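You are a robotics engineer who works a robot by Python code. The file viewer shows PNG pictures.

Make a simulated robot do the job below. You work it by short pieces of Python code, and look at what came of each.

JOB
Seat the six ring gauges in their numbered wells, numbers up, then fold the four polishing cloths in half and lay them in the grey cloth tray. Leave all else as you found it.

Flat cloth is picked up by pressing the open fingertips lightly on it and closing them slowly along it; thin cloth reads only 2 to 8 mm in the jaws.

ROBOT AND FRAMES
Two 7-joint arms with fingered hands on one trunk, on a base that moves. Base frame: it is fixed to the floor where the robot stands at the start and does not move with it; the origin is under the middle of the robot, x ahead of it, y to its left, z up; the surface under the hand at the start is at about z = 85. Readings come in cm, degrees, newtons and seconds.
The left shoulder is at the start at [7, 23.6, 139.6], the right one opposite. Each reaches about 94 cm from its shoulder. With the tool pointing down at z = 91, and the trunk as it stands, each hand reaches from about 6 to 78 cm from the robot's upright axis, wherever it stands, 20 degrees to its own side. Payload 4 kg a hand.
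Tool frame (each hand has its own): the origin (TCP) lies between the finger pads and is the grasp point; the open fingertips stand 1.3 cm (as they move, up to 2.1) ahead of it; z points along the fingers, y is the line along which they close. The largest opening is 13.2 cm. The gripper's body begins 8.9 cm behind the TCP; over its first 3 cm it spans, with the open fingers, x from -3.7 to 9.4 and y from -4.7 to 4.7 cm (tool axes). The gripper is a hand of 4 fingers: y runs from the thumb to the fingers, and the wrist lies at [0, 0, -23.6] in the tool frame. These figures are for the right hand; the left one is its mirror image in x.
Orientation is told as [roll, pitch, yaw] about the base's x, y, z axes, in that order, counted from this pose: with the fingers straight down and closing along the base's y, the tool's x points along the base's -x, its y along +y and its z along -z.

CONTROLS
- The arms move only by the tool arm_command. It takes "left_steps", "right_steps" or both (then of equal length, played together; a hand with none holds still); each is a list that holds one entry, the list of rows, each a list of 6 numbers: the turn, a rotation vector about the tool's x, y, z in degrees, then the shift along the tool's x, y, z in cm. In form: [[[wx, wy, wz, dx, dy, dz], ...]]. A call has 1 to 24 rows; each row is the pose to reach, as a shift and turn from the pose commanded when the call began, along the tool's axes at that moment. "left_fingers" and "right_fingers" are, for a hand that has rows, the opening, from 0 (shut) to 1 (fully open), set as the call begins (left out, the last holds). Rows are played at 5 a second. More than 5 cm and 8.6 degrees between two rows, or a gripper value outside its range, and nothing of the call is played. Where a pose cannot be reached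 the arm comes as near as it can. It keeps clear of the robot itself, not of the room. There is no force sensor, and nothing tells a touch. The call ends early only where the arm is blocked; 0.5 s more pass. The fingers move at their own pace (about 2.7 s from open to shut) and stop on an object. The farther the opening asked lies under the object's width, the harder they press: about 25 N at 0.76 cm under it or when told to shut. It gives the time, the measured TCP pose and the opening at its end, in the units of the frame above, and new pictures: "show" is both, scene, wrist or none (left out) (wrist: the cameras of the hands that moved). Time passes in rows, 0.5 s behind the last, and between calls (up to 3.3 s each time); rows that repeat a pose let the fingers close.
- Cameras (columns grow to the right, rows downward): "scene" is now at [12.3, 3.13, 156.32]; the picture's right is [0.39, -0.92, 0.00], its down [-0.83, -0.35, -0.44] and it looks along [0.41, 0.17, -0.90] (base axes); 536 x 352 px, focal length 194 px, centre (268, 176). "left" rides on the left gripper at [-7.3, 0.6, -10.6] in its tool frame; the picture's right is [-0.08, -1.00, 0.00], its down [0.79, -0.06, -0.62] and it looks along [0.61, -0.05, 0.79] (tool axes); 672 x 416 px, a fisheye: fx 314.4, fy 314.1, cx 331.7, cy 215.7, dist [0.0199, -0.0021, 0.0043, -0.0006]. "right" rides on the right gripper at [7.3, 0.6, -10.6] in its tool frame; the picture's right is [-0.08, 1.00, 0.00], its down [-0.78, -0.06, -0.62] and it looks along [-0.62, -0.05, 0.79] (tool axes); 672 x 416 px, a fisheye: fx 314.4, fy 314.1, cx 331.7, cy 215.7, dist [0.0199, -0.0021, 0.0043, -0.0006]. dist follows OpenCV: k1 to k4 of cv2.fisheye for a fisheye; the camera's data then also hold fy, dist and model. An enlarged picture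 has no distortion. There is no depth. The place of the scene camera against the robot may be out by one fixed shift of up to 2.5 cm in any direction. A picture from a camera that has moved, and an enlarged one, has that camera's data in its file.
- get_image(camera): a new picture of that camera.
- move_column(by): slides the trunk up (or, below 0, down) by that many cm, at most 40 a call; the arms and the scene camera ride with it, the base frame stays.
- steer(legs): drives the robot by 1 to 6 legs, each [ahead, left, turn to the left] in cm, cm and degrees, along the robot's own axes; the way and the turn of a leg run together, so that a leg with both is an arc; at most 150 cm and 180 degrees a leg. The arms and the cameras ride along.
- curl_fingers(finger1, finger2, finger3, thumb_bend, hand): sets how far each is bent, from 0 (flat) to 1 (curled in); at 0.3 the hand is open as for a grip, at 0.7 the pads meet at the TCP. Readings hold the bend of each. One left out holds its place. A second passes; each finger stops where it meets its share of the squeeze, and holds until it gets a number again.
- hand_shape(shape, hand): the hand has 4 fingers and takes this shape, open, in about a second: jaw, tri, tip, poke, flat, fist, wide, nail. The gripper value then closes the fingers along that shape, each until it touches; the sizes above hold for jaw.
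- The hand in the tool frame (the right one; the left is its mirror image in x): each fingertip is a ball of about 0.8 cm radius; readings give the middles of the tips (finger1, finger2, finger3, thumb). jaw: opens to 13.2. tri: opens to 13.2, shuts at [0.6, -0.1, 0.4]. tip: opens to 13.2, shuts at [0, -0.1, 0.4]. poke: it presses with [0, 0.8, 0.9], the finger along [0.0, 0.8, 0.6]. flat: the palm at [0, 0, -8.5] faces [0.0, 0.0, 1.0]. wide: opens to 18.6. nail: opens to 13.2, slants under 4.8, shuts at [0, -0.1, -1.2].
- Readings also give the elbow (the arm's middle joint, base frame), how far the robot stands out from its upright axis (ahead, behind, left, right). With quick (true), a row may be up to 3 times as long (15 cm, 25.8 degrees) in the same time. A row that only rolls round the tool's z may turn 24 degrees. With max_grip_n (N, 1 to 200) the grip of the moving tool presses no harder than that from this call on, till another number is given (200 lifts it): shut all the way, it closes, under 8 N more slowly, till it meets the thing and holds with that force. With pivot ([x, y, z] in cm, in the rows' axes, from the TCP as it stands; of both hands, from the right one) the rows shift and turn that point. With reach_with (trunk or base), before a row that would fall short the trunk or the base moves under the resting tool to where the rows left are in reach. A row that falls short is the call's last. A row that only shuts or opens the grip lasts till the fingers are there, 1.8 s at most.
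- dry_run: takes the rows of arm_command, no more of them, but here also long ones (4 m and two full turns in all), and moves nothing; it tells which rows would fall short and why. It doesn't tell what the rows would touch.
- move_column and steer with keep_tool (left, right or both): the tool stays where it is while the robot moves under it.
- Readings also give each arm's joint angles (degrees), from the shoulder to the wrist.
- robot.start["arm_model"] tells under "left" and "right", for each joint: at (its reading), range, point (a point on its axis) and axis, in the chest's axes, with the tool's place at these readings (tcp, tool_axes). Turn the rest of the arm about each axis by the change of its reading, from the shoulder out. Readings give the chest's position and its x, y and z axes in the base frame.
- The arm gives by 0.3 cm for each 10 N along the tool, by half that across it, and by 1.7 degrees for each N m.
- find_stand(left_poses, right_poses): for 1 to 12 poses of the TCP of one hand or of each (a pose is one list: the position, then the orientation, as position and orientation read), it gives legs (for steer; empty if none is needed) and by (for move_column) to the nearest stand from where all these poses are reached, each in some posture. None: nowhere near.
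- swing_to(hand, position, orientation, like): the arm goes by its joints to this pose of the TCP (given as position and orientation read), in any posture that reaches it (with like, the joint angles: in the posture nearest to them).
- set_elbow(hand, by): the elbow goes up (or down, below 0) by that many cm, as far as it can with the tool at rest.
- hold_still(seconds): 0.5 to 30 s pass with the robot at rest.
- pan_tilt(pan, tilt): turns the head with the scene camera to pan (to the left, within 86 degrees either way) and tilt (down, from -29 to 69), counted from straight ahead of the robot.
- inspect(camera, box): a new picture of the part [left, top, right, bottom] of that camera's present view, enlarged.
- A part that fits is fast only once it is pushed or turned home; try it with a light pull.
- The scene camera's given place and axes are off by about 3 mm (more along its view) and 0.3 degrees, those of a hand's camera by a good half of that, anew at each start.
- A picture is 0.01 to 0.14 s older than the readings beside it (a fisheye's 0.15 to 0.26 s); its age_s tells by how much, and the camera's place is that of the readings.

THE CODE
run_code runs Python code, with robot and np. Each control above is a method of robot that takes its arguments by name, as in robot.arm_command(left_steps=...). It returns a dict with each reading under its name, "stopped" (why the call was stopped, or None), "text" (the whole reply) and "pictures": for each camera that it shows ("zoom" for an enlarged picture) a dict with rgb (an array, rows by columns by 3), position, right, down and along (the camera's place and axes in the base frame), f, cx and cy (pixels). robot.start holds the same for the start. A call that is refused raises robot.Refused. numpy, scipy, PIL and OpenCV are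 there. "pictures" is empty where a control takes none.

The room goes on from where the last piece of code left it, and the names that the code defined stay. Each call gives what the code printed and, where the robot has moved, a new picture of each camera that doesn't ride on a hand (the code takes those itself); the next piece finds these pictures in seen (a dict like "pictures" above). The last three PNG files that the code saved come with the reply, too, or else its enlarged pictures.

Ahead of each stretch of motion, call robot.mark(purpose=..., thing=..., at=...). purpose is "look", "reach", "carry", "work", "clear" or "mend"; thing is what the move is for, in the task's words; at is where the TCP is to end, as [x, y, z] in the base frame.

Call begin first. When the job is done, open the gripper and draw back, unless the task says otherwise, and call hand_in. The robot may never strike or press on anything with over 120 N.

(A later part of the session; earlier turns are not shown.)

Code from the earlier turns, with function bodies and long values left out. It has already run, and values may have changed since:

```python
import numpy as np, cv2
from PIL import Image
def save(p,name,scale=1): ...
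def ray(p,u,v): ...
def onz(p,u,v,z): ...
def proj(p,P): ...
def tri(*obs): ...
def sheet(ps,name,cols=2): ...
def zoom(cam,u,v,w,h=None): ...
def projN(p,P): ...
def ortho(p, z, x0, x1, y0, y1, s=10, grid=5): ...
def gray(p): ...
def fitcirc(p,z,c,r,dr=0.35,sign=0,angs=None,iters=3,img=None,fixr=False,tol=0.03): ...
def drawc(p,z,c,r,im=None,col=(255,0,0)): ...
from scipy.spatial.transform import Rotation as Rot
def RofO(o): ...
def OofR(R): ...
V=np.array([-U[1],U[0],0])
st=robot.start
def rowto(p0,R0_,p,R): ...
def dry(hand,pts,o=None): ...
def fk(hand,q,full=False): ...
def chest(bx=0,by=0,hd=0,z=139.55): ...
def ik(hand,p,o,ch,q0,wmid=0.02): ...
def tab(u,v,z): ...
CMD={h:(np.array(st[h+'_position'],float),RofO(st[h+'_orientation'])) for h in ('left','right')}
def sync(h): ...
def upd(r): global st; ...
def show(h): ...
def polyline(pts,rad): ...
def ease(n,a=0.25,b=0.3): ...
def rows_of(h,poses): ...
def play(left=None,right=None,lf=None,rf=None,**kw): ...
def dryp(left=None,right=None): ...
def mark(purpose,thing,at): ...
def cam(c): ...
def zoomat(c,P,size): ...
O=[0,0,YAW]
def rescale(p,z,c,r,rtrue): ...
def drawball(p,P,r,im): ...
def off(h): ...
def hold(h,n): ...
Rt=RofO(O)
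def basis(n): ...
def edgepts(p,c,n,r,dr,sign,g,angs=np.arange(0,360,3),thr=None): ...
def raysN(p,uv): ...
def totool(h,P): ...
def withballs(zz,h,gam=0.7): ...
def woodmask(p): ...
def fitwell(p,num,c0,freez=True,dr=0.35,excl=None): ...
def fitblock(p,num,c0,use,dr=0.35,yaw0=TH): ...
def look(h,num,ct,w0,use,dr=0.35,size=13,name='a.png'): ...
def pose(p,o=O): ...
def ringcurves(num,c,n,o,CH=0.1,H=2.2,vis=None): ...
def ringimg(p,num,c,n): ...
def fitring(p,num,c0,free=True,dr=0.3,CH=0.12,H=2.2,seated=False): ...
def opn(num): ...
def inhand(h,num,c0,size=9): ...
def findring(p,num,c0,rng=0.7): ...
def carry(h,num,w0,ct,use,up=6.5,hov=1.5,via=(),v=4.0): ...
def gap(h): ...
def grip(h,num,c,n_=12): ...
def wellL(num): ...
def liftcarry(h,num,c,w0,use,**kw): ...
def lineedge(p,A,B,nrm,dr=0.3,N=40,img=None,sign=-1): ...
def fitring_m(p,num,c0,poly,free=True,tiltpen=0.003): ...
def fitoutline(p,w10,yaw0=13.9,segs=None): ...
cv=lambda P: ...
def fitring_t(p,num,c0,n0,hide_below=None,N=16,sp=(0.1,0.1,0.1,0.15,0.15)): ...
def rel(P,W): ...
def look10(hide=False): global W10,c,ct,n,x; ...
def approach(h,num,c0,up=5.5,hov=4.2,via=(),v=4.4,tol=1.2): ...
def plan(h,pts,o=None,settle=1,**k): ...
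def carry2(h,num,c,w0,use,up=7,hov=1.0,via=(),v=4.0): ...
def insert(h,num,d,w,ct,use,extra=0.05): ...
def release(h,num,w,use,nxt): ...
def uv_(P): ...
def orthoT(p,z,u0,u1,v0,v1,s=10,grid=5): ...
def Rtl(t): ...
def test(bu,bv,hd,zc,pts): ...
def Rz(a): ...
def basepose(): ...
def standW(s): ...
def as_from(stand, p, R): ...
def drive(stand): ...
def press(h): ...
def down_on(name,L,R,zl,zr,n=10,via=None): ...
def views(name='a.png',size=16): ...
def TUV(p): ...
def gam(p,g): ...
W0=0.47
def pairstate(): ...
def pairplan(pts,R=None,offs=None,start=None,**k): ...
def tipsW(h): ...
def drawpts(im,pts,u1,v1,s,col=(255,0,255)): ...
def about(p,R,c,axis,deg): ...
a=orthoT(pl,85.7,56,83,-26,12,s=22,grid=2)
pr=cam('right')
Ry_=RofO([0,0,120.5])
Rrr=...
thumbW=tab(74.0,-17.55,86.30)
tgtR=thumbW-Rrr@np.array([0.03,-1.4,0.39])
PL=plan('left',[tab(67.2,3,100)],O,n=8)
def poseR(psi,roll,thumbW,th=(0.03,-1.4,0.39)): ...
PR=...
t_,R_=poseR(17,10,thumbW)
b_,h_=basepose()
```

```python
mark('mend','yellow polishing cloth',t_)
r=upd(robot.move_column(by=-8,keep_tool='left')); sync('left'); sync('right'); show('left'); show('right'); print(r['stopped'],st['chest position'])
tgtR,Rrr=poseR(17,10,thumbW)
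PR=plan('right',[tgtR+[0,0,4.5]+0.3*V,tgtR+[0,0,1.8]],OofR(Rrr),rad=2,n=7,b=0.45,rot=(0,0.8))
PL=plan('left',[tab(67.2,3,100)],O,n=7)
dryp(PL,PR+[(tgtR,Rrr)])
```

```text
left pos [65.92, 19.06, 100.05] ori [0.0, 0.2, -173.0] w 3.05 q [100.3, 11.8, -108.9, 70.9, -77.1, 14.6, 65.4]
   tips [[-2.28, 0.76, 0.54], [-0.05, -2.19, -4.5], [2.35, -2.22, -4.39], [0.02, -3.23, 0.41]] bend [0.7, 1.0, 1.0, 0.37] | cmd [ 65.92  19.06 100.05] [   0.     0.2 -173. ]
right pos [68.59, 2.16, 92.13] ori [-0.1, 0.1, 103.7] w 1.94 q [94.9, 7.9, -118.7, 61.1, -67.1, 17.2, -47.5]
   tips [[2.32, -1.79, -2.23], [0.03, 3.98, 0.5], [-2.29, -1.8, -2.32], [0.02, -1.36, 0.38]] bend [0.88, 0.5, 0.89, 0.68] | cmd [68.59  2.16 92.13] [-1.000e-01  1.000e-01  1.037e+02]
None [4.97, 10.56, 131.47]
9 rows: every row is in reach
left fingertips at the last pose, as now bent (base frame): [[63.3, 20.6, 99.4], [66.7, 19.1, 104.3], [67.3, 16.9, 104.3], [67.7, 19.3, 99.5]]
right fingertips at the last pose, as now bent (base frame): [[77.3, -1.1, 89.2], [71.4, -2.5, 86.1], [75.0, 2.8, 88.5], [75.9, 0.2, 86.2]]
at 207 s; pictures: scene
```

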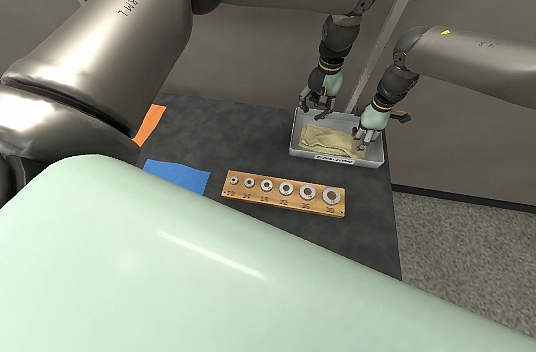

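```python
r=play(left=PL,right=PR,lf=W0,max_grip_n=200); show('left'); show('right')
pr=cam('right'); save(pr,'r.png',1.5)
a=orthoT(pr,85.65,62,80,-25,-8,s=40,grid=1); T_=tipsW('right'); print([uv_(t) for t in T_])
drawpts(a,[T_[1]-0.4*V,T_[3]-0.4*V],80,-8,40); Image.fromarray(a).save('a.png')
```

```text
Traceback (most recent call last):
  File "code112", line 1, in <module>
    r=play(left=PL,right=PR,lf=W0,max_grip_n=200); show('left'); show('right')
  File "code10", line 45, in play
    r=upd(robot.arm_command(**a,**kw))
          ~~~~~~~~~~~~~~~~~^^^^^^^^^^
Refused: row 2 steps farther than a row can; nothing moved
at 207 s; pictures: scene
```

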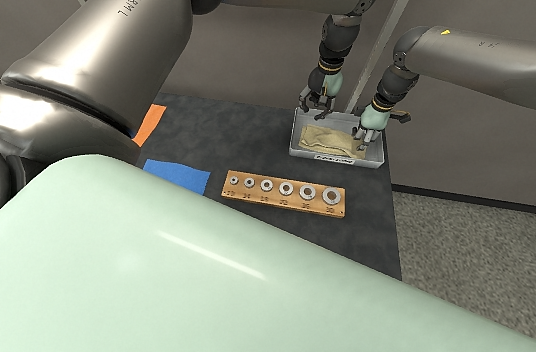

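```python
pL_,RL_=CMD['left']
ang=Rot.from_matrix(RL_.T@Rt).as_rotvec()[2]
PL=[(pL_,RL_@Rot.from_rotvec([0,0,ang*s_]).as_matrix()) for s_ in ease(7,0.25,0.3)]
print(np.round(rows_of('left',PL),1)[:,2]); print(np.round(np.diff(np.array(rows_of('right',PR)),axis=0),1))
r=play(left=PL,right=PR,lf=W0,max_grip_n=200); show('left'); show('right')
pr=cam('right'); save(pr,'r.png',1.5)
a=orthoT(pr,85.65,62,80,-25,-8,s=40,grid=1); T_=tipsW('right'); print([uv_(t) for t in T_])
drawpts(a,[T_[1]-0.4*V,T_[3]-0.4*V],80,-8,40); Image.fromarray(a).save('a.png')
```

```text
[ 5.8 19.4 35.1 50.8 66.5 78.3 83.5]
[[ 0.3  2.2 -3.7  0.9 -1.3  0.2]
 [ 0.4  2.5 -4.3  1.  -1.5  0.3]
 [ 0.4  2.5 -4.3  1.  -1.4  0.5]
 [ 0.2  1.6 -2.8  0.6 -0.6  1.2]
 [ 0.   0.   0.   0.1 -0.   1. ]
 [ 0.   0.   0.   0.1  0.   0.5]
 [ 0.   0.   0.   0.   0.   0. ]]
left pos [65.91, 19.02, 100.0] ori [0.0, -0.1, 103.6] w 6.16 q [109.0, 8.2, -125.8, 75.2, -62.3, 26.1, -9.6]
   tips [[-2.32, 3.93, 0.46], [-0.02, 3.92, 0.46], [2.35, 3.86, 0.52], [0.04, -4.09, 0.34]] bend [0.51, 0.51, 0.51, 0.51] | cmd [ 65.92  19.06 100.05] [ -0.2   0.  103.5]
right pos [74.75, -0.42, 88.4] ori [0.1, 9.8, 120.5] w 2.24 q [87.8, -6.9, -134.1, 32.8, -64.2, 24.8, -71.7]
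   tips [[2.24, -1.84, -2.61], [0.03, 3.98, 0.5], [-2.32, -1.87, -2.5], [-0.03, -1.29, 0.35]] bend [0.9, 0.5, 0.9, 0.68] | cmd [74.8  -0.42 88.48] [  0.   10.  120.5]
[array([ 74.9, -19. ,  91.4]), array([ 68.8, -19.1,  87.9]), array([ 73.6, -14.7,  90.5]), array([ 73.8, -17.5,  88. ])]
at 210 s; pictures: scene, r.png, a.png
```

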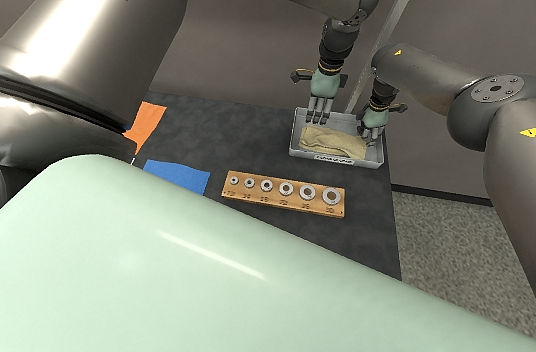

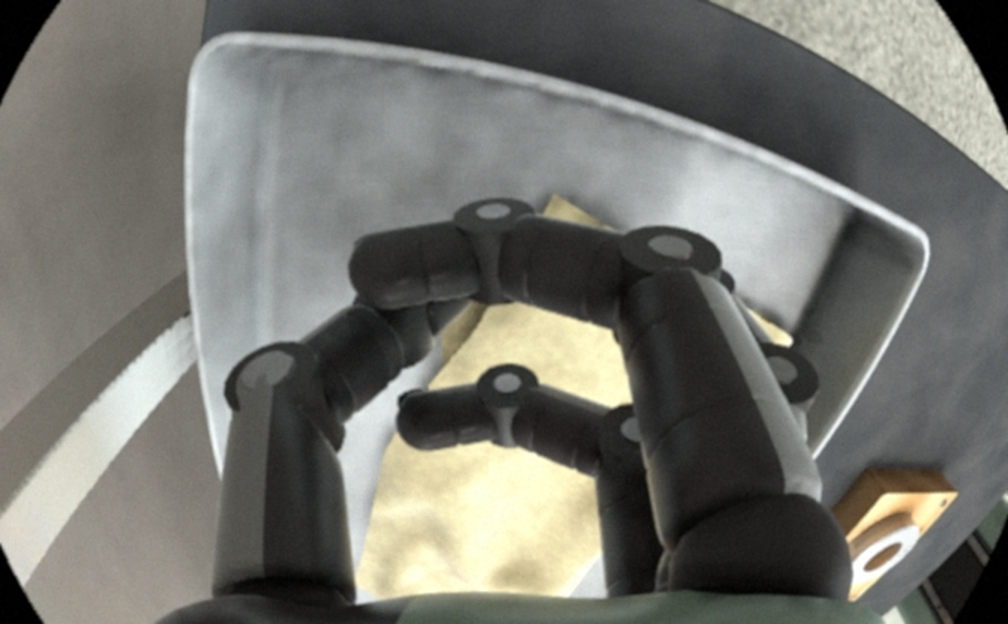

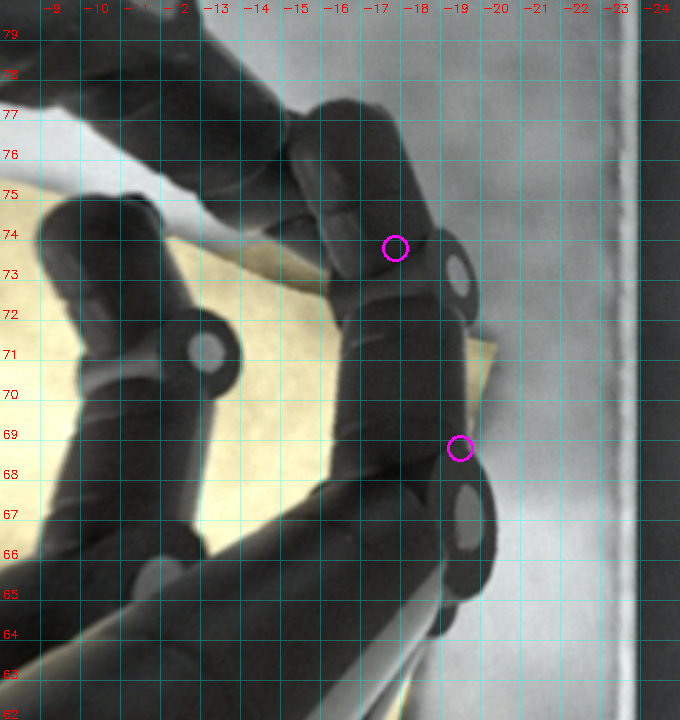

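```python
tgtR,Rrr=poseR(17,10,tab(73.85,-17.3,86.30))
r=play(right=plan('right',[tgtR],OofR(Rrr),n=3)); show('right'); print(press('right'),[uv_(t) for t in tipsW('right')])
pr=cam('right'); save(pr,'r.png',1.5)
pl=cam('left'); a=orthoT(pl,85.7,56,83,-26,12,s=22,grid=2); Image.fromarray(a).save('a.png')
z=zoomat('scene',tab(71,-17,86),12); save(z,'z.png',1.3)
```

```text
right pos [74.56, -0.28, 87.03] ori [0.5, 9.9, 120.5] w 2.13 q [85.5, -8.8, -136.7, 29.0, -63.2, 26.8, -71.8]
   tips [[2.24, -1.84, -2.61], [0.03, 3.98, 0.5], [-2.32, -1.87, -2.5], [0.02, -0.86, 0.11]] bend [0.9, 0.5, 0.9, 0.69] | cmd [74.59 -0.21 86.68] [  0.   10.  120.5]
0.3511344216552459 [array([ 74.7, -18.8,  90. ]), array([ 68.7, -18.9,  86.6]), array([ 73.5, -14.5,  89.1]), array([ 73.3, -17.5,  86.9])]
at 211 s; pictures: scene, r.png, a.png, z.png
```

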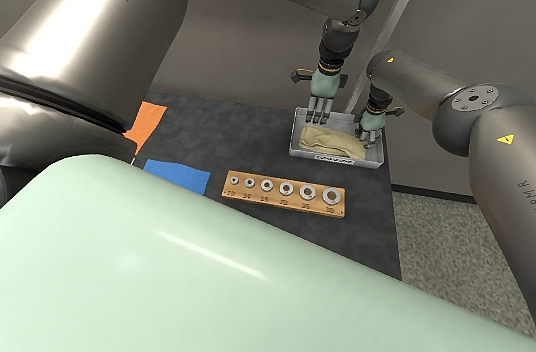

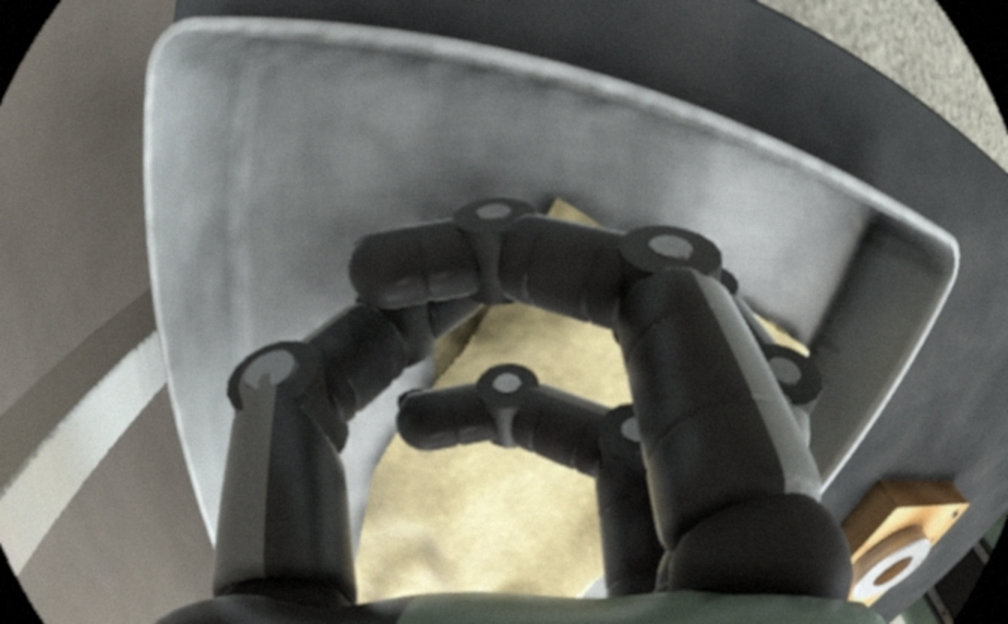

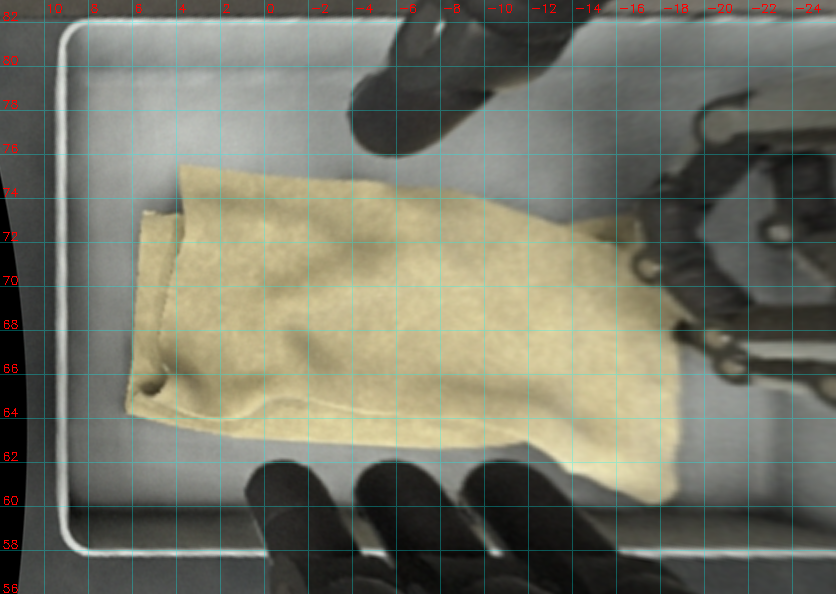

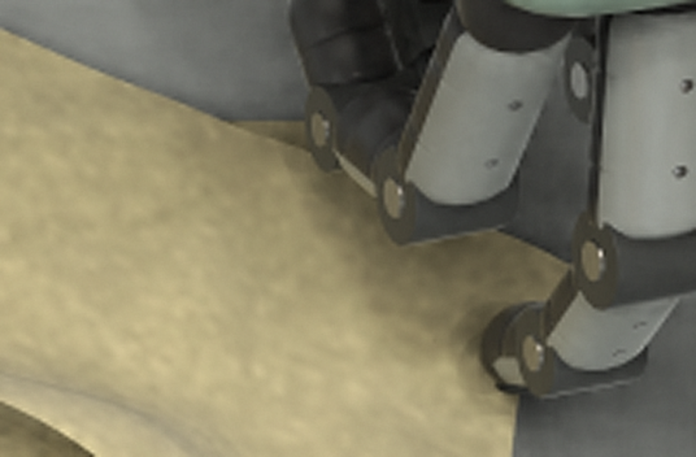

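```python
r=upd(robot.curl_fingers(finger2=0.675,hand='right')); show('right'); print(press('right'),[uv_(t) for t in tipsW('right')])
pr=cam('right'); save(pr,'r.png',1.5)
pl=cam('left'); a=orthoT(pl,85.7,56,83,-26,12,s=22,grid=2); Image.fromarray(a).save('a.png')
z=zoomat('scene',tab(70,-17,86),14); save(z,'z.png',1.3)
```

```text
right pos [74.35, -0.37, 87.16] ori [0.7, 10.0, 120.5] w 1.97 q [85.6, -8.8, -136.6, 29.3, -63.5, 26.7, -71.8]
   tips [[2.24, -1.84, -2.61], [-0.05, 2.07, 0.58], [-2.32, -1.87, -2.5], [0.01, -0.58, -0.18]] bend [0.9, 0.62, 0.9, 0.81] | cmd [74.59 -0.21 86.68] [  0.   10.  120.5]
0.48113442165524134 [array([ 74.5, -18.8,  90.1]), array([ 70.2, -18.4,  86.6]), array([ 73.2, -14.6,  89.2]), array([ 72.8, -17.5,  87.3])]
at 213 s; pictures: scene, r.png, a.png, z.png
```

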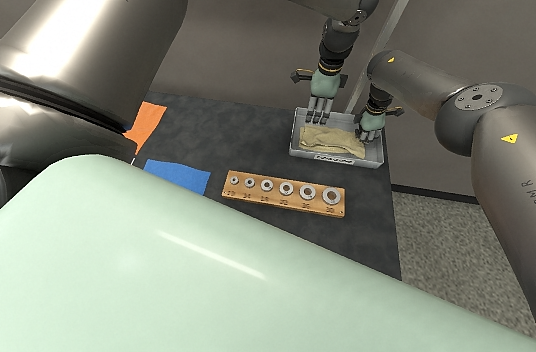

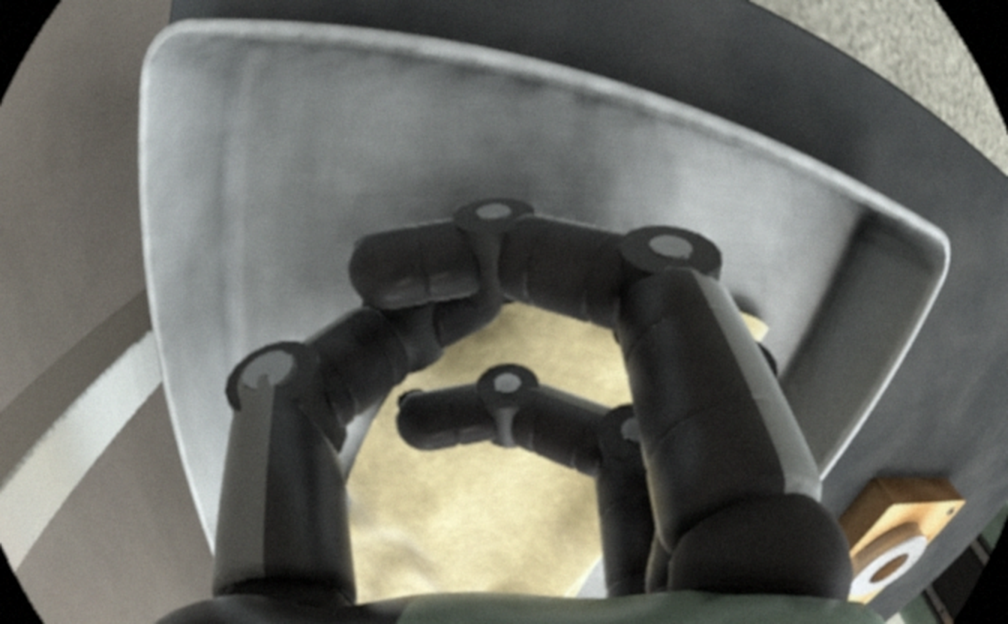

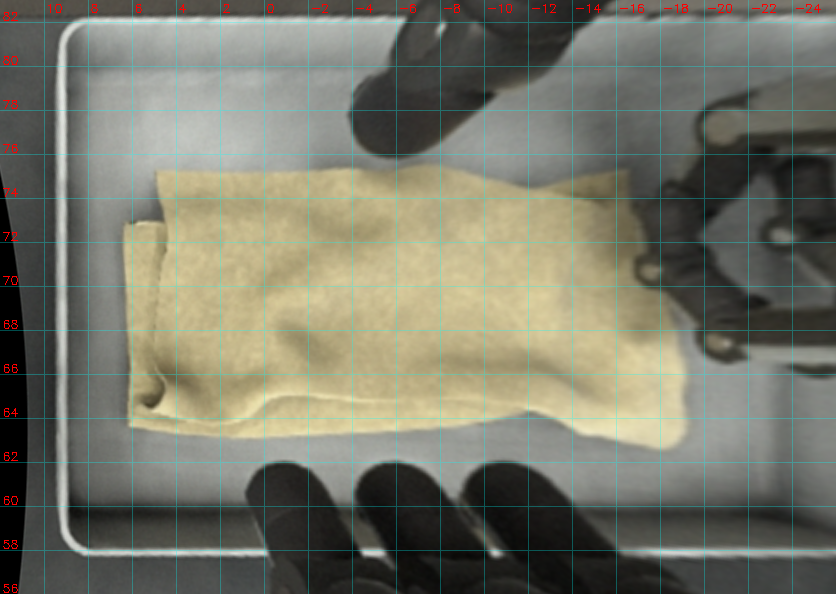

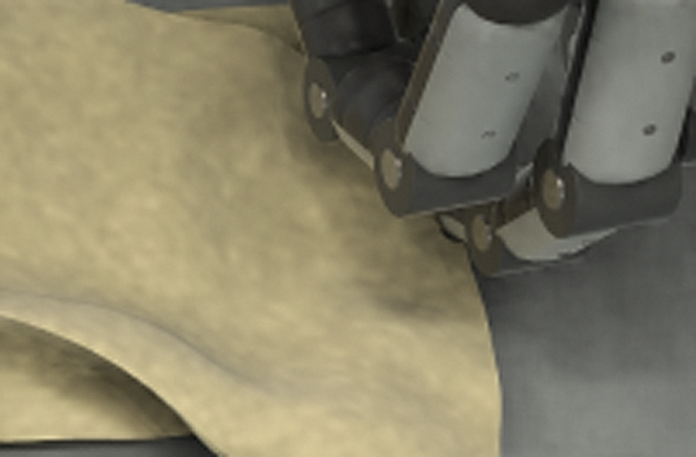

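```python
up=tab(67.2,-14,100)
mark('clear','yellow polishing cloth',up)
p_,R_=CMD['right']
PR=plan('right',[p_+[0,0,5],up],O,rad=3,a=0.4,rot=(0.25,1)); print(len(PR))
r=play(right=PR[:3]); r=play(right=PR[3:],rf=W0); show('right')
pr=cam('right'); pl=cam('left')
a=orthoT(pl,85.7,56,83,-26,12,s=22,grid=2); Image.fromarray(a).save('a.png')
b=orthoT(pr,85.7,56,83,-26,12,s=22,grid=2); Image.fromarray(b).save('b.png')
z=zoomat('scene',tab(68,-7,86),30); save(z,'z.png',1.5)
```

```text
6
right pos [68.64, 2.04, 99.91] ori [0.0, -0.1, 103.8] w 6.13 q [102.6, 9.5, -116.9, 64.8, -72.3, 21.5, -47.2]
   tips [[2.35, 3.99, 0.56], [-0.01, 3.83, 0.4], [-2.33, 3.95, 0.5], [-0.04, -3.94, 0.4]] bend [0.52, 0.52, 0.51, 0.51] | cmd [ 68.61   2.07 100.  ] [  0.    0.  103.5]
at 216 s; pictures: scene, a.png, b.png, z.png
```

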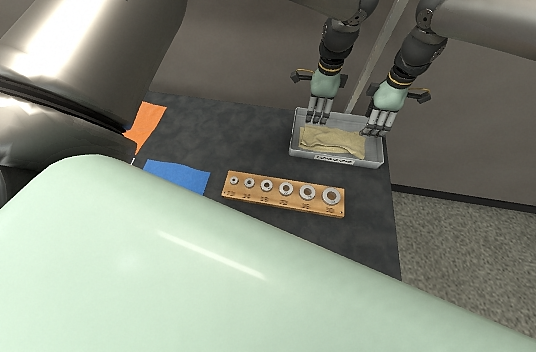

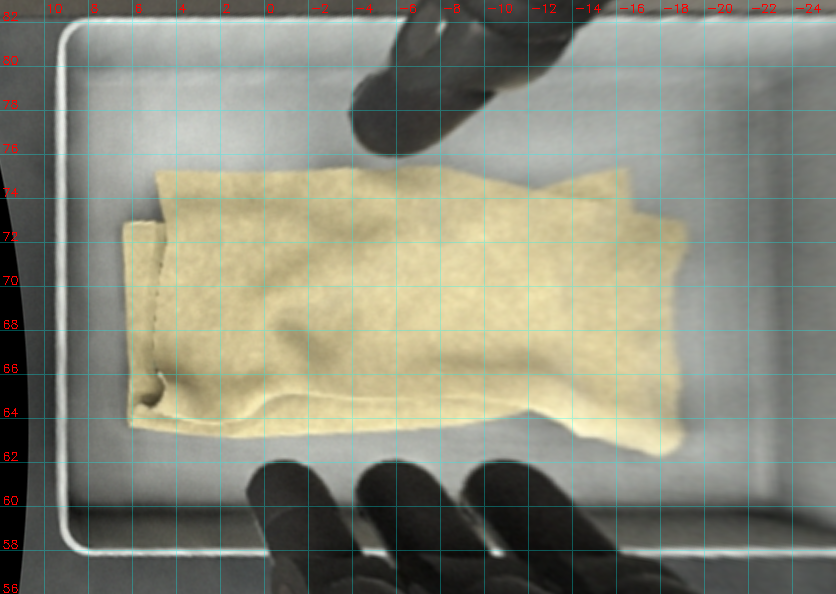

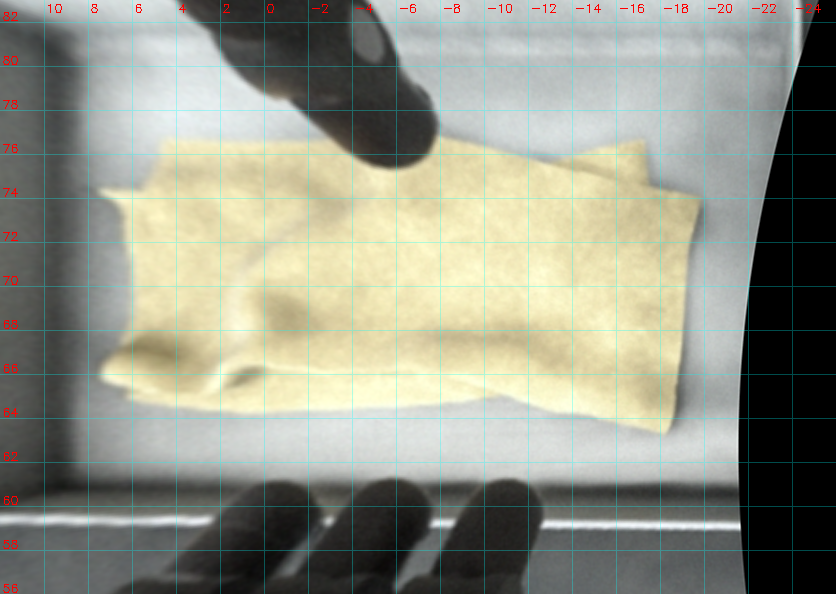

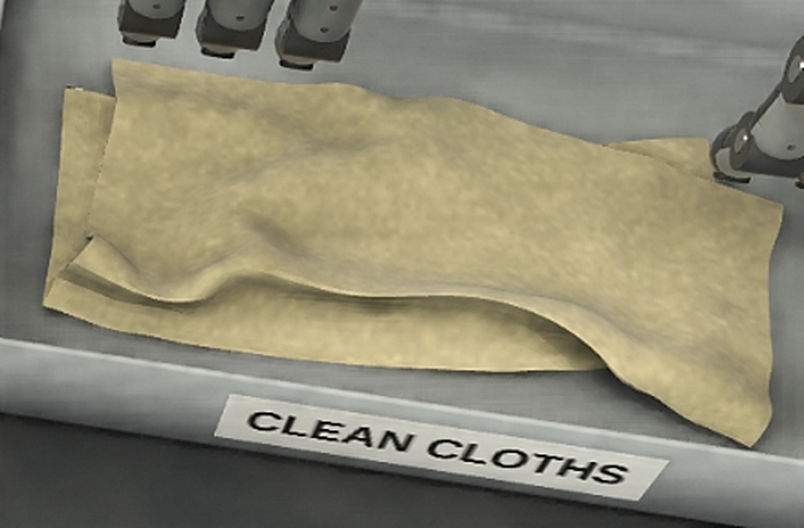

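```python
S_B=(-2,42,5)
print(' blue'); test(-2,42,5,131.5,[(35.7,49.3,86.4,0),(35.7,49.3,96,0),(35.7,49.3,105,0),(50,49.3,105,10)])
print(' tray'); test(7,9,-12,131.5,[(78,-6.1,105.5,20),(77,-6.1,97,20),(66,-6.1,89,0)])
print(' orange'); test(3,63,13,131.5,[(63.5,78,86.4,0),(63.5,78,105,10)])
print(' white'); test(-3,65,15,131.5,[(36.3,78.7,86.4,0),(36.3,78.7,105,0)])
pL_,RL_=as_from(S_B,tab(35.7,57.8,96),Rt); pR_,RR_=as_from(S_B,tab(36.2,40.8,96),Rt)
print(uv_(pL_),uv_(pR_))
PL=plan('left',[pL_],OofR(RL_)); PR=plan('right',[pR_],OofR(RR_)); n_=max(len(PL),len(PR))-1
PL=plan('left',[pL_],OofR(RL_),n=n_,settle=0); PR=plan('right',[pR_],OofR(RR_),n=n_,settle=0)
dryp(PL,PR); print(st['stands out'])
```

```text
blue
    (35.7, 49.3, 86.4, 0)  l [91, 29, -119, 119, -64, -13, -8] e0.0 r [92, 13, -120, 115, -63, -10, 14] e0.0
    (35.7, 49.3, 96, 0)  l [108, 29, -120, 128, -64, 0, 0] e0.0 r [108, 14, -118, 124, -61, 2, 21] e0.0
    (35.7, 49.3, 105, 0)  l [122, 30, -118, 132, -64, 14, 3] e0.0 r [122, 16, -113, 127, -61, 16, 24] e0.0
    (50, 49.3, 105, 10)  l [118, 26, -119, 111, -64, 8, -12] e0.0 r [119, 15, -119, 109, -63, 10, 6] e0.0
 tray
    (78, -6.1, 105.5, 20)  l [108, 8, -118, 70, -66, 7, -16] e0.0 r [103, 11, -112, 61, -63, 8, -49] e0.0
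    (77, -6.1, 97, 20)  l [97, 10, -113, 69, -65, -5, -18] e0.0 r [92, 13, -105, 61, -62, -3, -53] e0.0
    (66, -6.1, 89, 0)  l [92, 8, -118, 71, -64, 11, -13] e0.0 r [91, 11, -118, 64, -65, 13, -46] e0.0
 orange
    (63.5, 78, 86.4, 0)  l [86, 6, -117, 52, -66, 14, -53] e0.0 r [88, 8, -116, 65, -65, 9, -18] e0.0
    (63.5, 78, 105, 10)  l [111, 16, -119, 82, -64, 16, -37] e0.0 r [115, 12, -121, 89, -65, 15, -1] e0.0
 white
    (36.3, 78.7, 86.4, 0)  l [91, 26, -118, 110, -63, -8, -23] e0.0 r [92, 15, -119, 112, -63, -9, 20] e0.0
    (36.3, 78.7, 105, 0)  l [121, 27, -119, 122, -64, 17, -13] e0.0 r [121, 17, -115, 125, -61, 17, 30] e0.0
[47.3 12.7 96. ] [42.5 -3.6 96. ]
8 rows: every row is in reach
left fingertips at the last pose, as now bent (base frame): [[39.2, 26.0, 95.5], [39.0, 23.7, 95.5], [38.9, 21.4, 95.5], [47.0, 23.1, 95.7]]
right fingertips at the last pose, as now bent (base frame): [[38.1, 4.4, 95.4], [38.4, 6.7, 95.4], [38.5, 9.0, 95.5], [46.2, 6.1, 95.5]]
[72.0, 29.0, 34.0, 35.0]
at 216 s; pictures: scene
```

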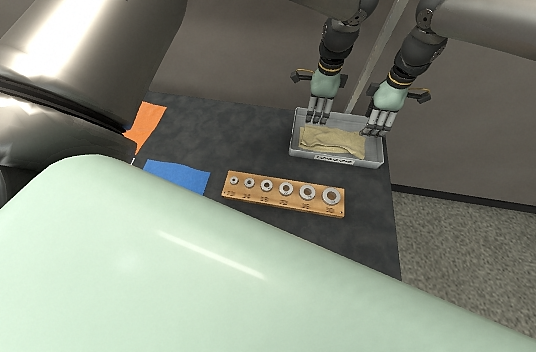

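```python
mark('reach','blue polishing cloth',tab(35.7,57.8,86.4))
r=play(left=PL,right=PR); r=drive(S_B); show('left'); show('right')
print(uv_(CMD['left'][0]),uv_(CMD['right'][0]))
pl=cam('left'); pr=cam('right')
a=orthoT(pl,85.2,19,52,33,66,s=22,grid=2); Image.fromarray(a).save('a.png')
b=orthoT(pr,85.2,19,52,33,66,s=22,grid=2); Image.fromarray(b).save('b.png')
sheet([pl,pr],'lr.png')
```

```text
leg [-10.8  32.3  17.8] stopped None at [-1.4 42. ] 5.2 wanted (-2, 42, 5)
left pos [21.14, 64.58, 95.97] ori [0.2, 0.5, 103.6] w 6.18 q [111.9, 26.6, -124.8, 128.6, -58.6, 0.9, 1.2]
   tips [[-2.32, 3.93, 0.46], [-0.02, 3.92, 0.46], [2.35, 3.86, 0.52], [0.04, -4.09, 0.34]] bend [0.51, 0.51, 0.51, 0.51] | cmd [21.14 64.58 95.97] [  0.2   0.5 103.6]
right pos [25.59, 48.12, 95.92] ori [0.0, 0.0, 103.7] w 6.13 q [102.3, 16.7, -111.7, 123.1, -68.5, 0.0, 19.0]
   tips [[2.35, 3.99, 0.56], [-0.01, 3.83, 0.4], [-2.33, 3.95, 0.5], [-0.04, -3.94, 0.4]] bend [0.52, 0.52, 0.51, 0.51] | cmd [25.59 48.12 95.92] [  0.    0.  103.7]
[35.6 57.9 96. ] [36.1 40.8 95.9]
at 221 s; pictures: scene, a.png, b.png, lr.png
```

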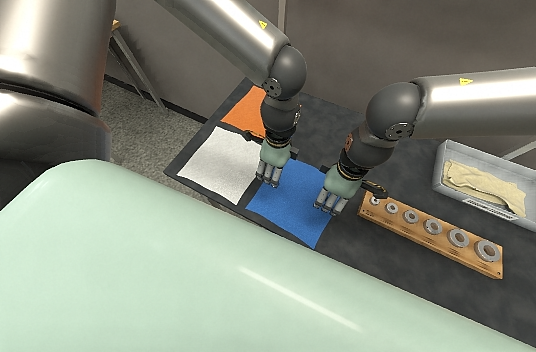

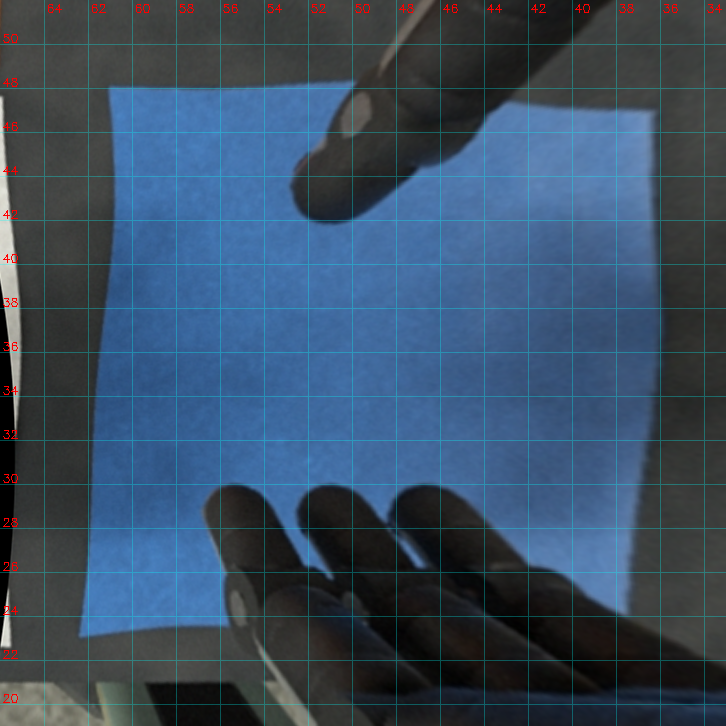

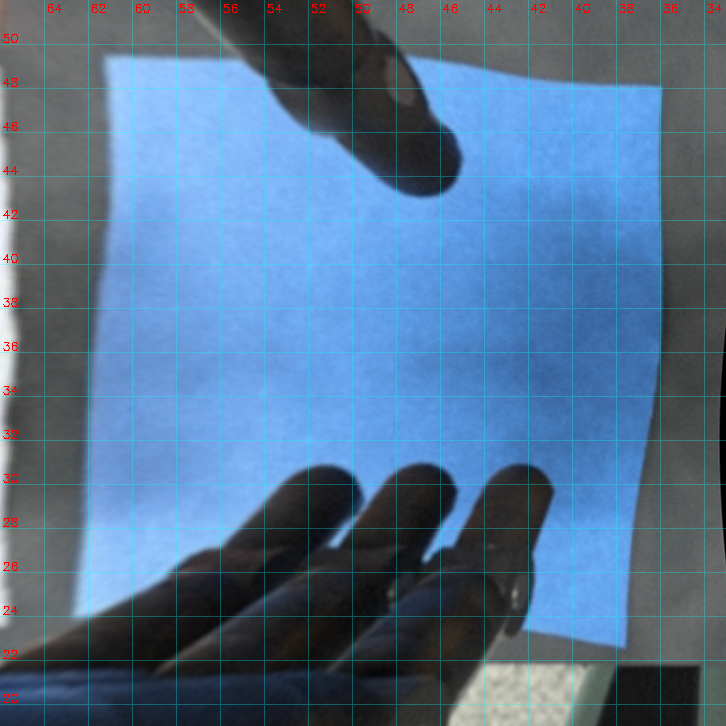

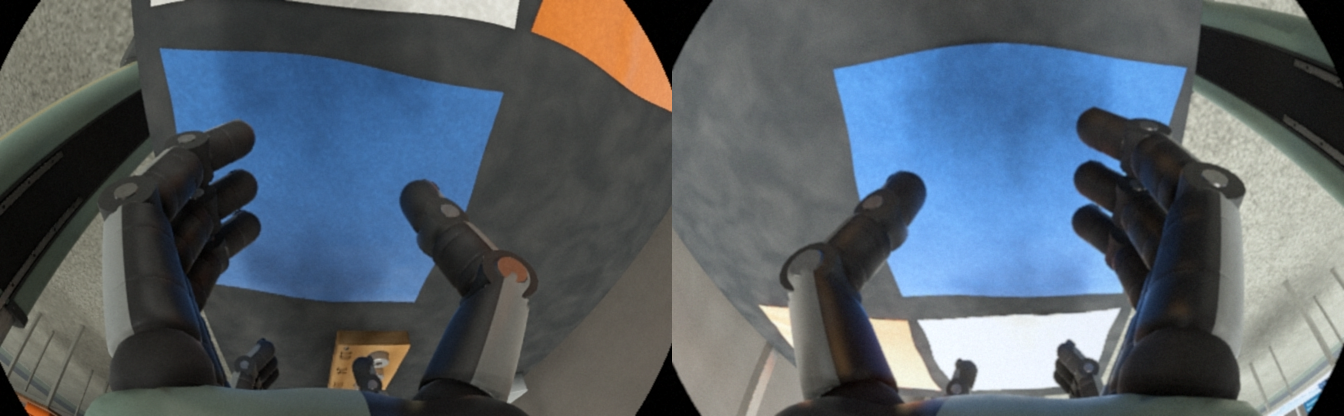

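```python
def Rcl(psi,t=-0.7): return Rot.from_euler('z',psi,degrees=True).as_matrix()@Rtl(t)
def down2(name,L,R,psi,zl=86.35,zr=86.4,n=6):
    tl=tab(L[0]-0.1,L[1],zl); tr=tab(R[0]-0.1,R[1],zr); o=OofR(Rcl(psi))
    mark('reach',name+' polishing cloth',tl)
    PL=plan('left',[tl+[0,0,4],tl],o,n=n,rad=3,b=0.6,rot=(0,0.6)); PR=plan('right',[tr+[0,0,4],tr],o,n=n,rad=3,b=0.6,rot=(0,0.6))
    r=play(left=PL,right=PR); show('left'); show('right'); print('press',round(press('left'),2),round(press('right'),2))
down2('blue',(35.4,58.0),(35.55,41.1),-3)
pl=cam('left'); pr=cam('right'); sheet([pl,pr],'lr.png')
```

```text
left pos [20.81, 64.54, 86.51] ori [0.8, 0.0, 100.5] w 6.18 q [95.6, 26.0, -124.9, 120.2, -59.1, -10.4, -8.4]
   tips [[-2.32, 3.93, 0.46], [-0.02, 3.92, 0.46], [2.35, 3.86, 0.52], [0.04, -4.09, 0.34]] bend [0.51, 0.51, 0.51, 0.51] | cmd [20.78 64.64 86.35] [  0.7   0.  100.5]
right pos [24.85, 48.18, 86.52] ori [0.5, -0.2, 100.5] w 6.18 q [91.6, 13.8, -118.5, 115.7, -63.3, -10.2, 17.0]
   tips [[2.35, 3.99, 0.56], [-0.01, 3.83, 0.4], [-2.33, 3.95, 0.5], [-0.03, -4.09, 0.45]] bend [0.52, 0.52, 0.51, 0.51] | cmd [24.88 48.24 86.4 ] [  0.7   0.  100.5]
press 0.16 0.12
at 222 s; pictures: scene, lr.png
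```

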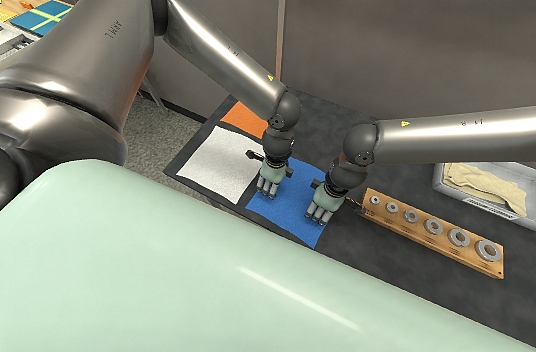

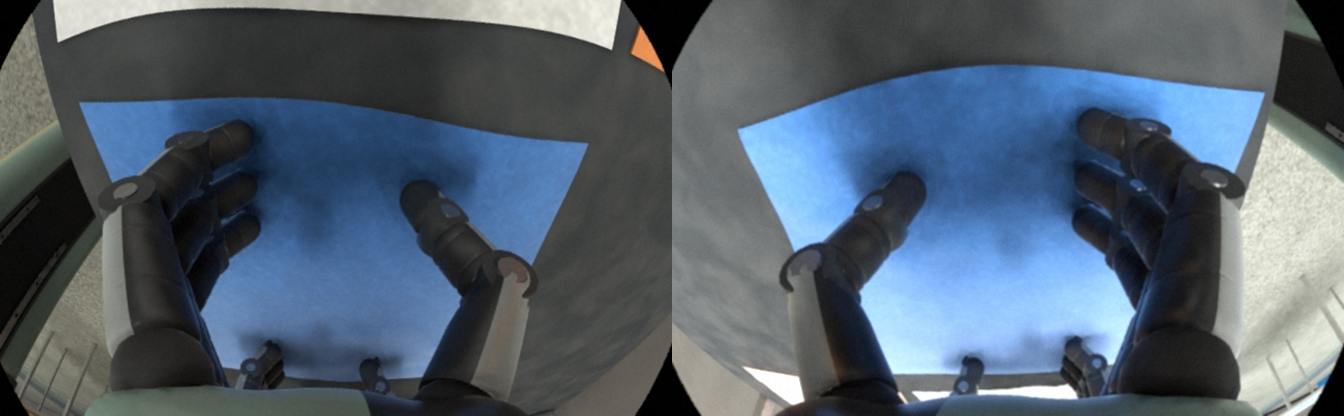

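```python
pl0,pr0=pl,pr
mark('work','blue polishing cloth',CMD['left'][0])
pR_,RR_=CMD['right']
r=play(left=hold('left',7),right=[(pR_-[0,0,0.04],RR_)]*7,lf=0.04,rf=0.04,max_grip_n=200); show('left'); show('right'); print('press',round(press('left'),2),round(press('right'),2),gap('left'),gap('right'))
pl=cam('left'); pr=cam('right'); sheet([pl,pr],'lr.png')
sheet([orthoT(pl0,85.2,20,52,50,66,s=20,grid=2),orthoT(pl,85.2,20,52,50,66,s=20,grid=2),orthoT(pr0,85.2,20,52,33,49,s=20,grid=2),orthoT(pr,85.2,20,52,33,49,s=20,grid=2)],'a.png',4)
z=zoomat('scene',tab(35.5,49.5,86),32); save(z,'z.png',1.5)
```

```text
left pos [20.78, 64.52, 86.57] ori [0.6, 0.0, 100.5] w 0.38 q [95.7, 26.0, -124.9, 120.3, -59.1, -10.6, -8.4]
   tips [[-2.26, -0.44, 0.21], [0.06, 0.3, 0.55], [2.37, 0.39, 0.22], [-0.05, -0.83, -0.15]] bend [0.75, 0.72, 0.73, 0.67] | cmd [20.78 64.64 86.35] [  0.7   0.  100.5]
right pos [24.85, 48.22, 86.55] ori [0.7, -0.2, 100.6] w 0.46 q [91.5, 13.8, -118.5, 115.4, -63.2, -9.8, 16.6]
   tips [[2.29, 0.25, 0.19], [-0.06, 0.73, 0.63], [-2.26, -0.22, 0.21], [-0.01, -0.79, -0.03]] bend [0.73, 0.7, 0.75, 0.67] | cmd [24.88 48.24 86.36] [  0.7   0.  100.5]
press 0.22 0.19 1.13 1.52
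at 226 s; pictures: scene, lr.png, a.png, z.png
```

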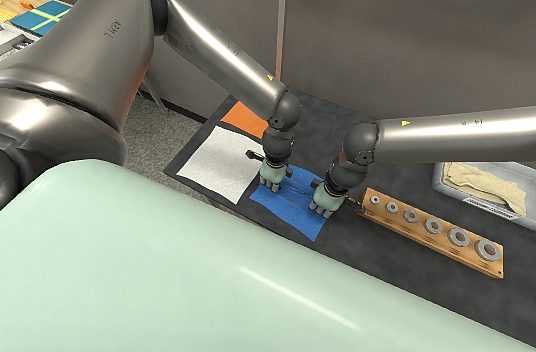

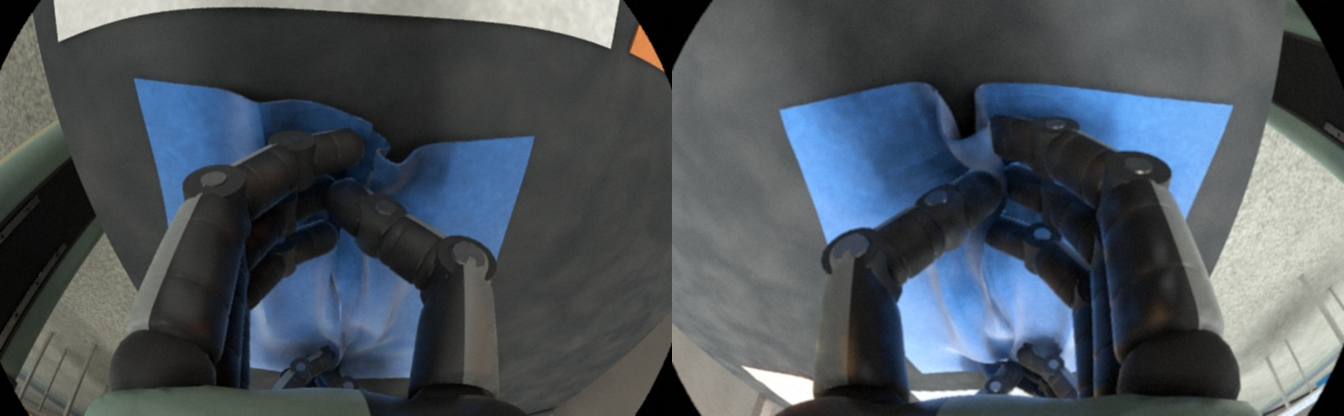

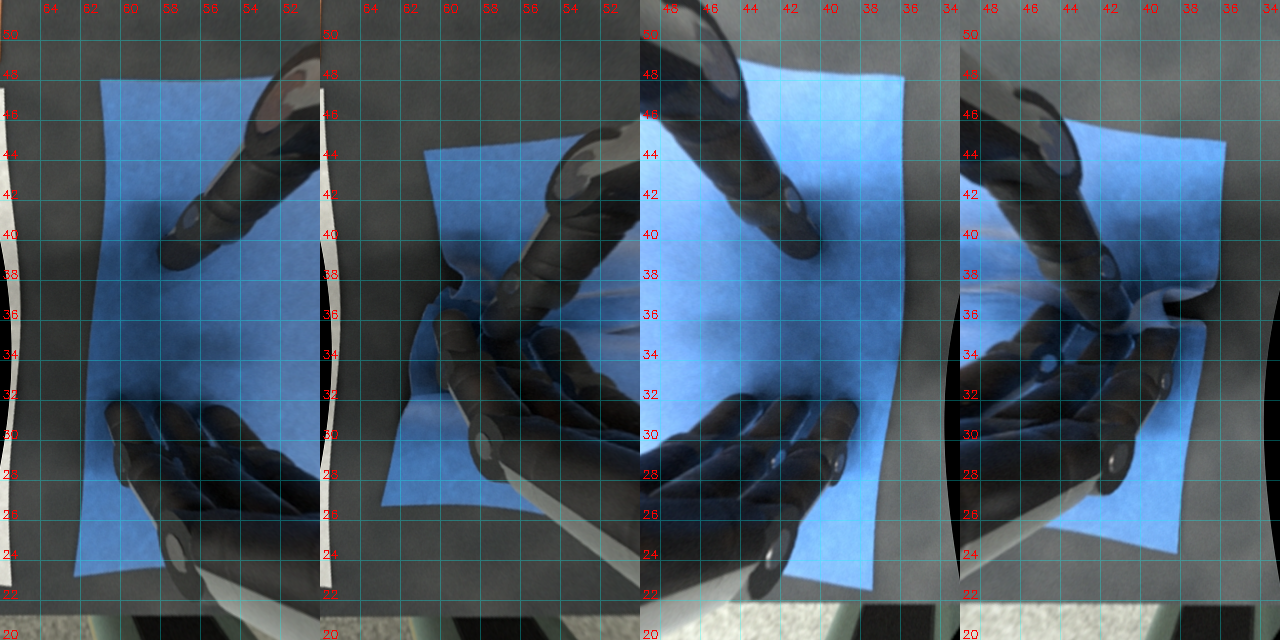

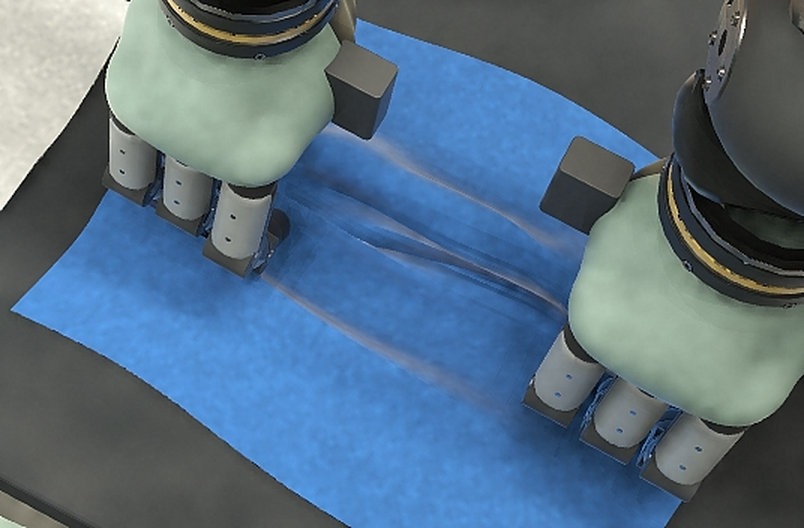

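```python
zl_=robot.inspect(camera='left',box=[250,80,450,280])['pictures']['zoom']; zr_=robot.inspect(camera='right',box=[220,70,420,270])['pictures']['zoom']
sheet([gam(zl_,0.6),gam(zr_,0.6)],'a.png')
zl2=robot.inspect(camera='left',box=[240,230,440,400])['pictures']['zoom']; zr2=robot.inspect(camera='right',box=[220,220,420,390])['pictures']['zoom']
sheet([gam(zl2,0.9),gam(zr2,1.3)],'b.png')
```

```text
at 226 s; pictures: a.png, b.png
```

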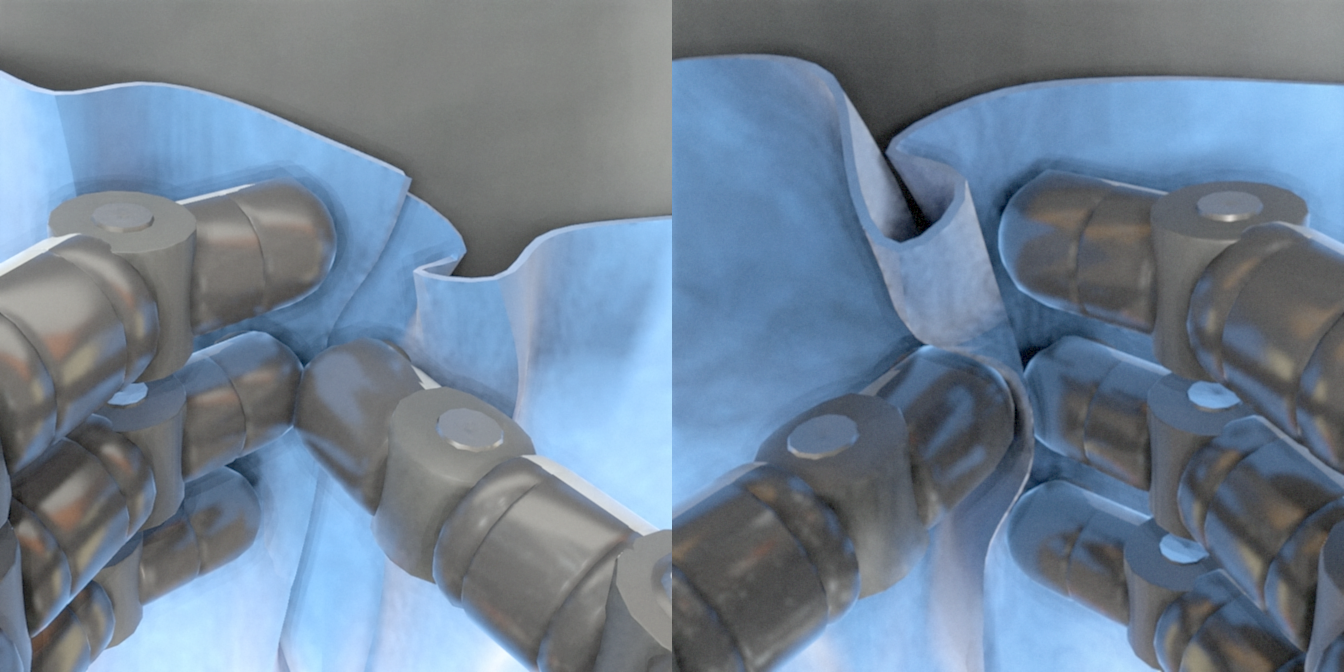

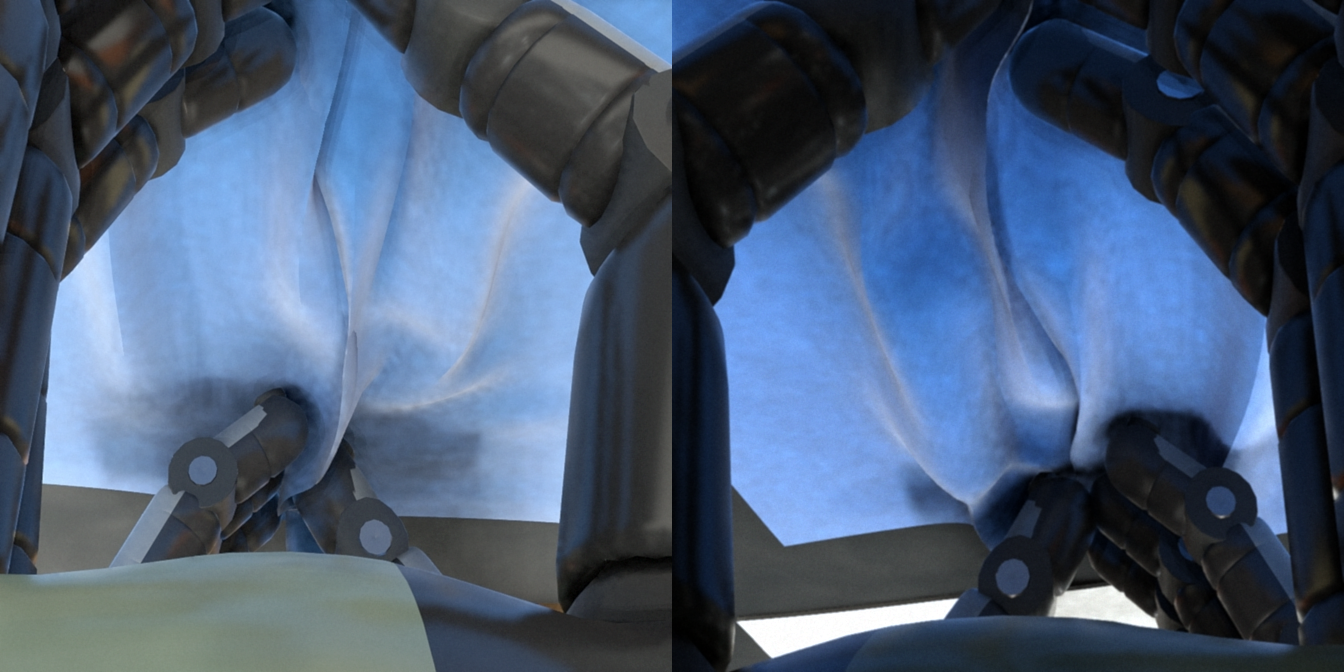

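```python
mark('mend','blue polishing cloth',CMD['left'][0])
r=play(left=hold('left',6),right=hold('right',6),lf=0.49,rf=0.44); show('left'); show('right'); print('press',round(press('left'),2),round(press('right'),2))
pl=cam('left'); pr=cam('right'); sheet([pl,pr],'lr.png')
sheet([orthoT(pl0,85.2,20,52,50,66,s=20,grid=2),orthoT(pl,85.2,20,52,50,66,s=20,grid=2),orthoT(pr0,85.2,20,52,33,49,s=20,grid=2),orthoT(pr,85.2,20,52,33,49,s=20,grid=2)],'a.png',4)
z=zoomat('scene',tab(35.5,49.5,86),32); save(z,'z.png',1.5)
```

```text
left pos [20.76, 64.53, 86.51] ori [0.8, 0.0, 100.6] w 3.16 q [95.7, 26.0, -125.0, 120.2, -59.1, -10.4, -8.3]
   tips [[-2.39, 2.55, 0.5], [-0.02, 2.37, 0.48], [2.29, 2.53, 0.61], [-0.09, -2.17, 0.32]] bend [0.6, 0.61, 0.6, 0.62] | cmd [20.78 64.64 86.35] [  0.7   0.  100.5]
right pos [25.02, 48.25, 86.47] ori [0.7, -0.2, 100.6] w 6.05 q [91.5, 13.8, -118.5, 115.2, -63.2, -9.8, 16.5]
   tips [[2.33, 4.01, 0.48], [0.03, 3.87, 0.55], [-2.29, 3.8, 0.46], [-0.12, -3.84, 0.3]] bend [0.5, 0.51, 0.52, 0.52] | cmd [24.88 48.24 86.36] [  0.7   0.  100.5]
press 0.16 0.11
at 228 s; pictures: scene, lr.png, a.png, z.png
```

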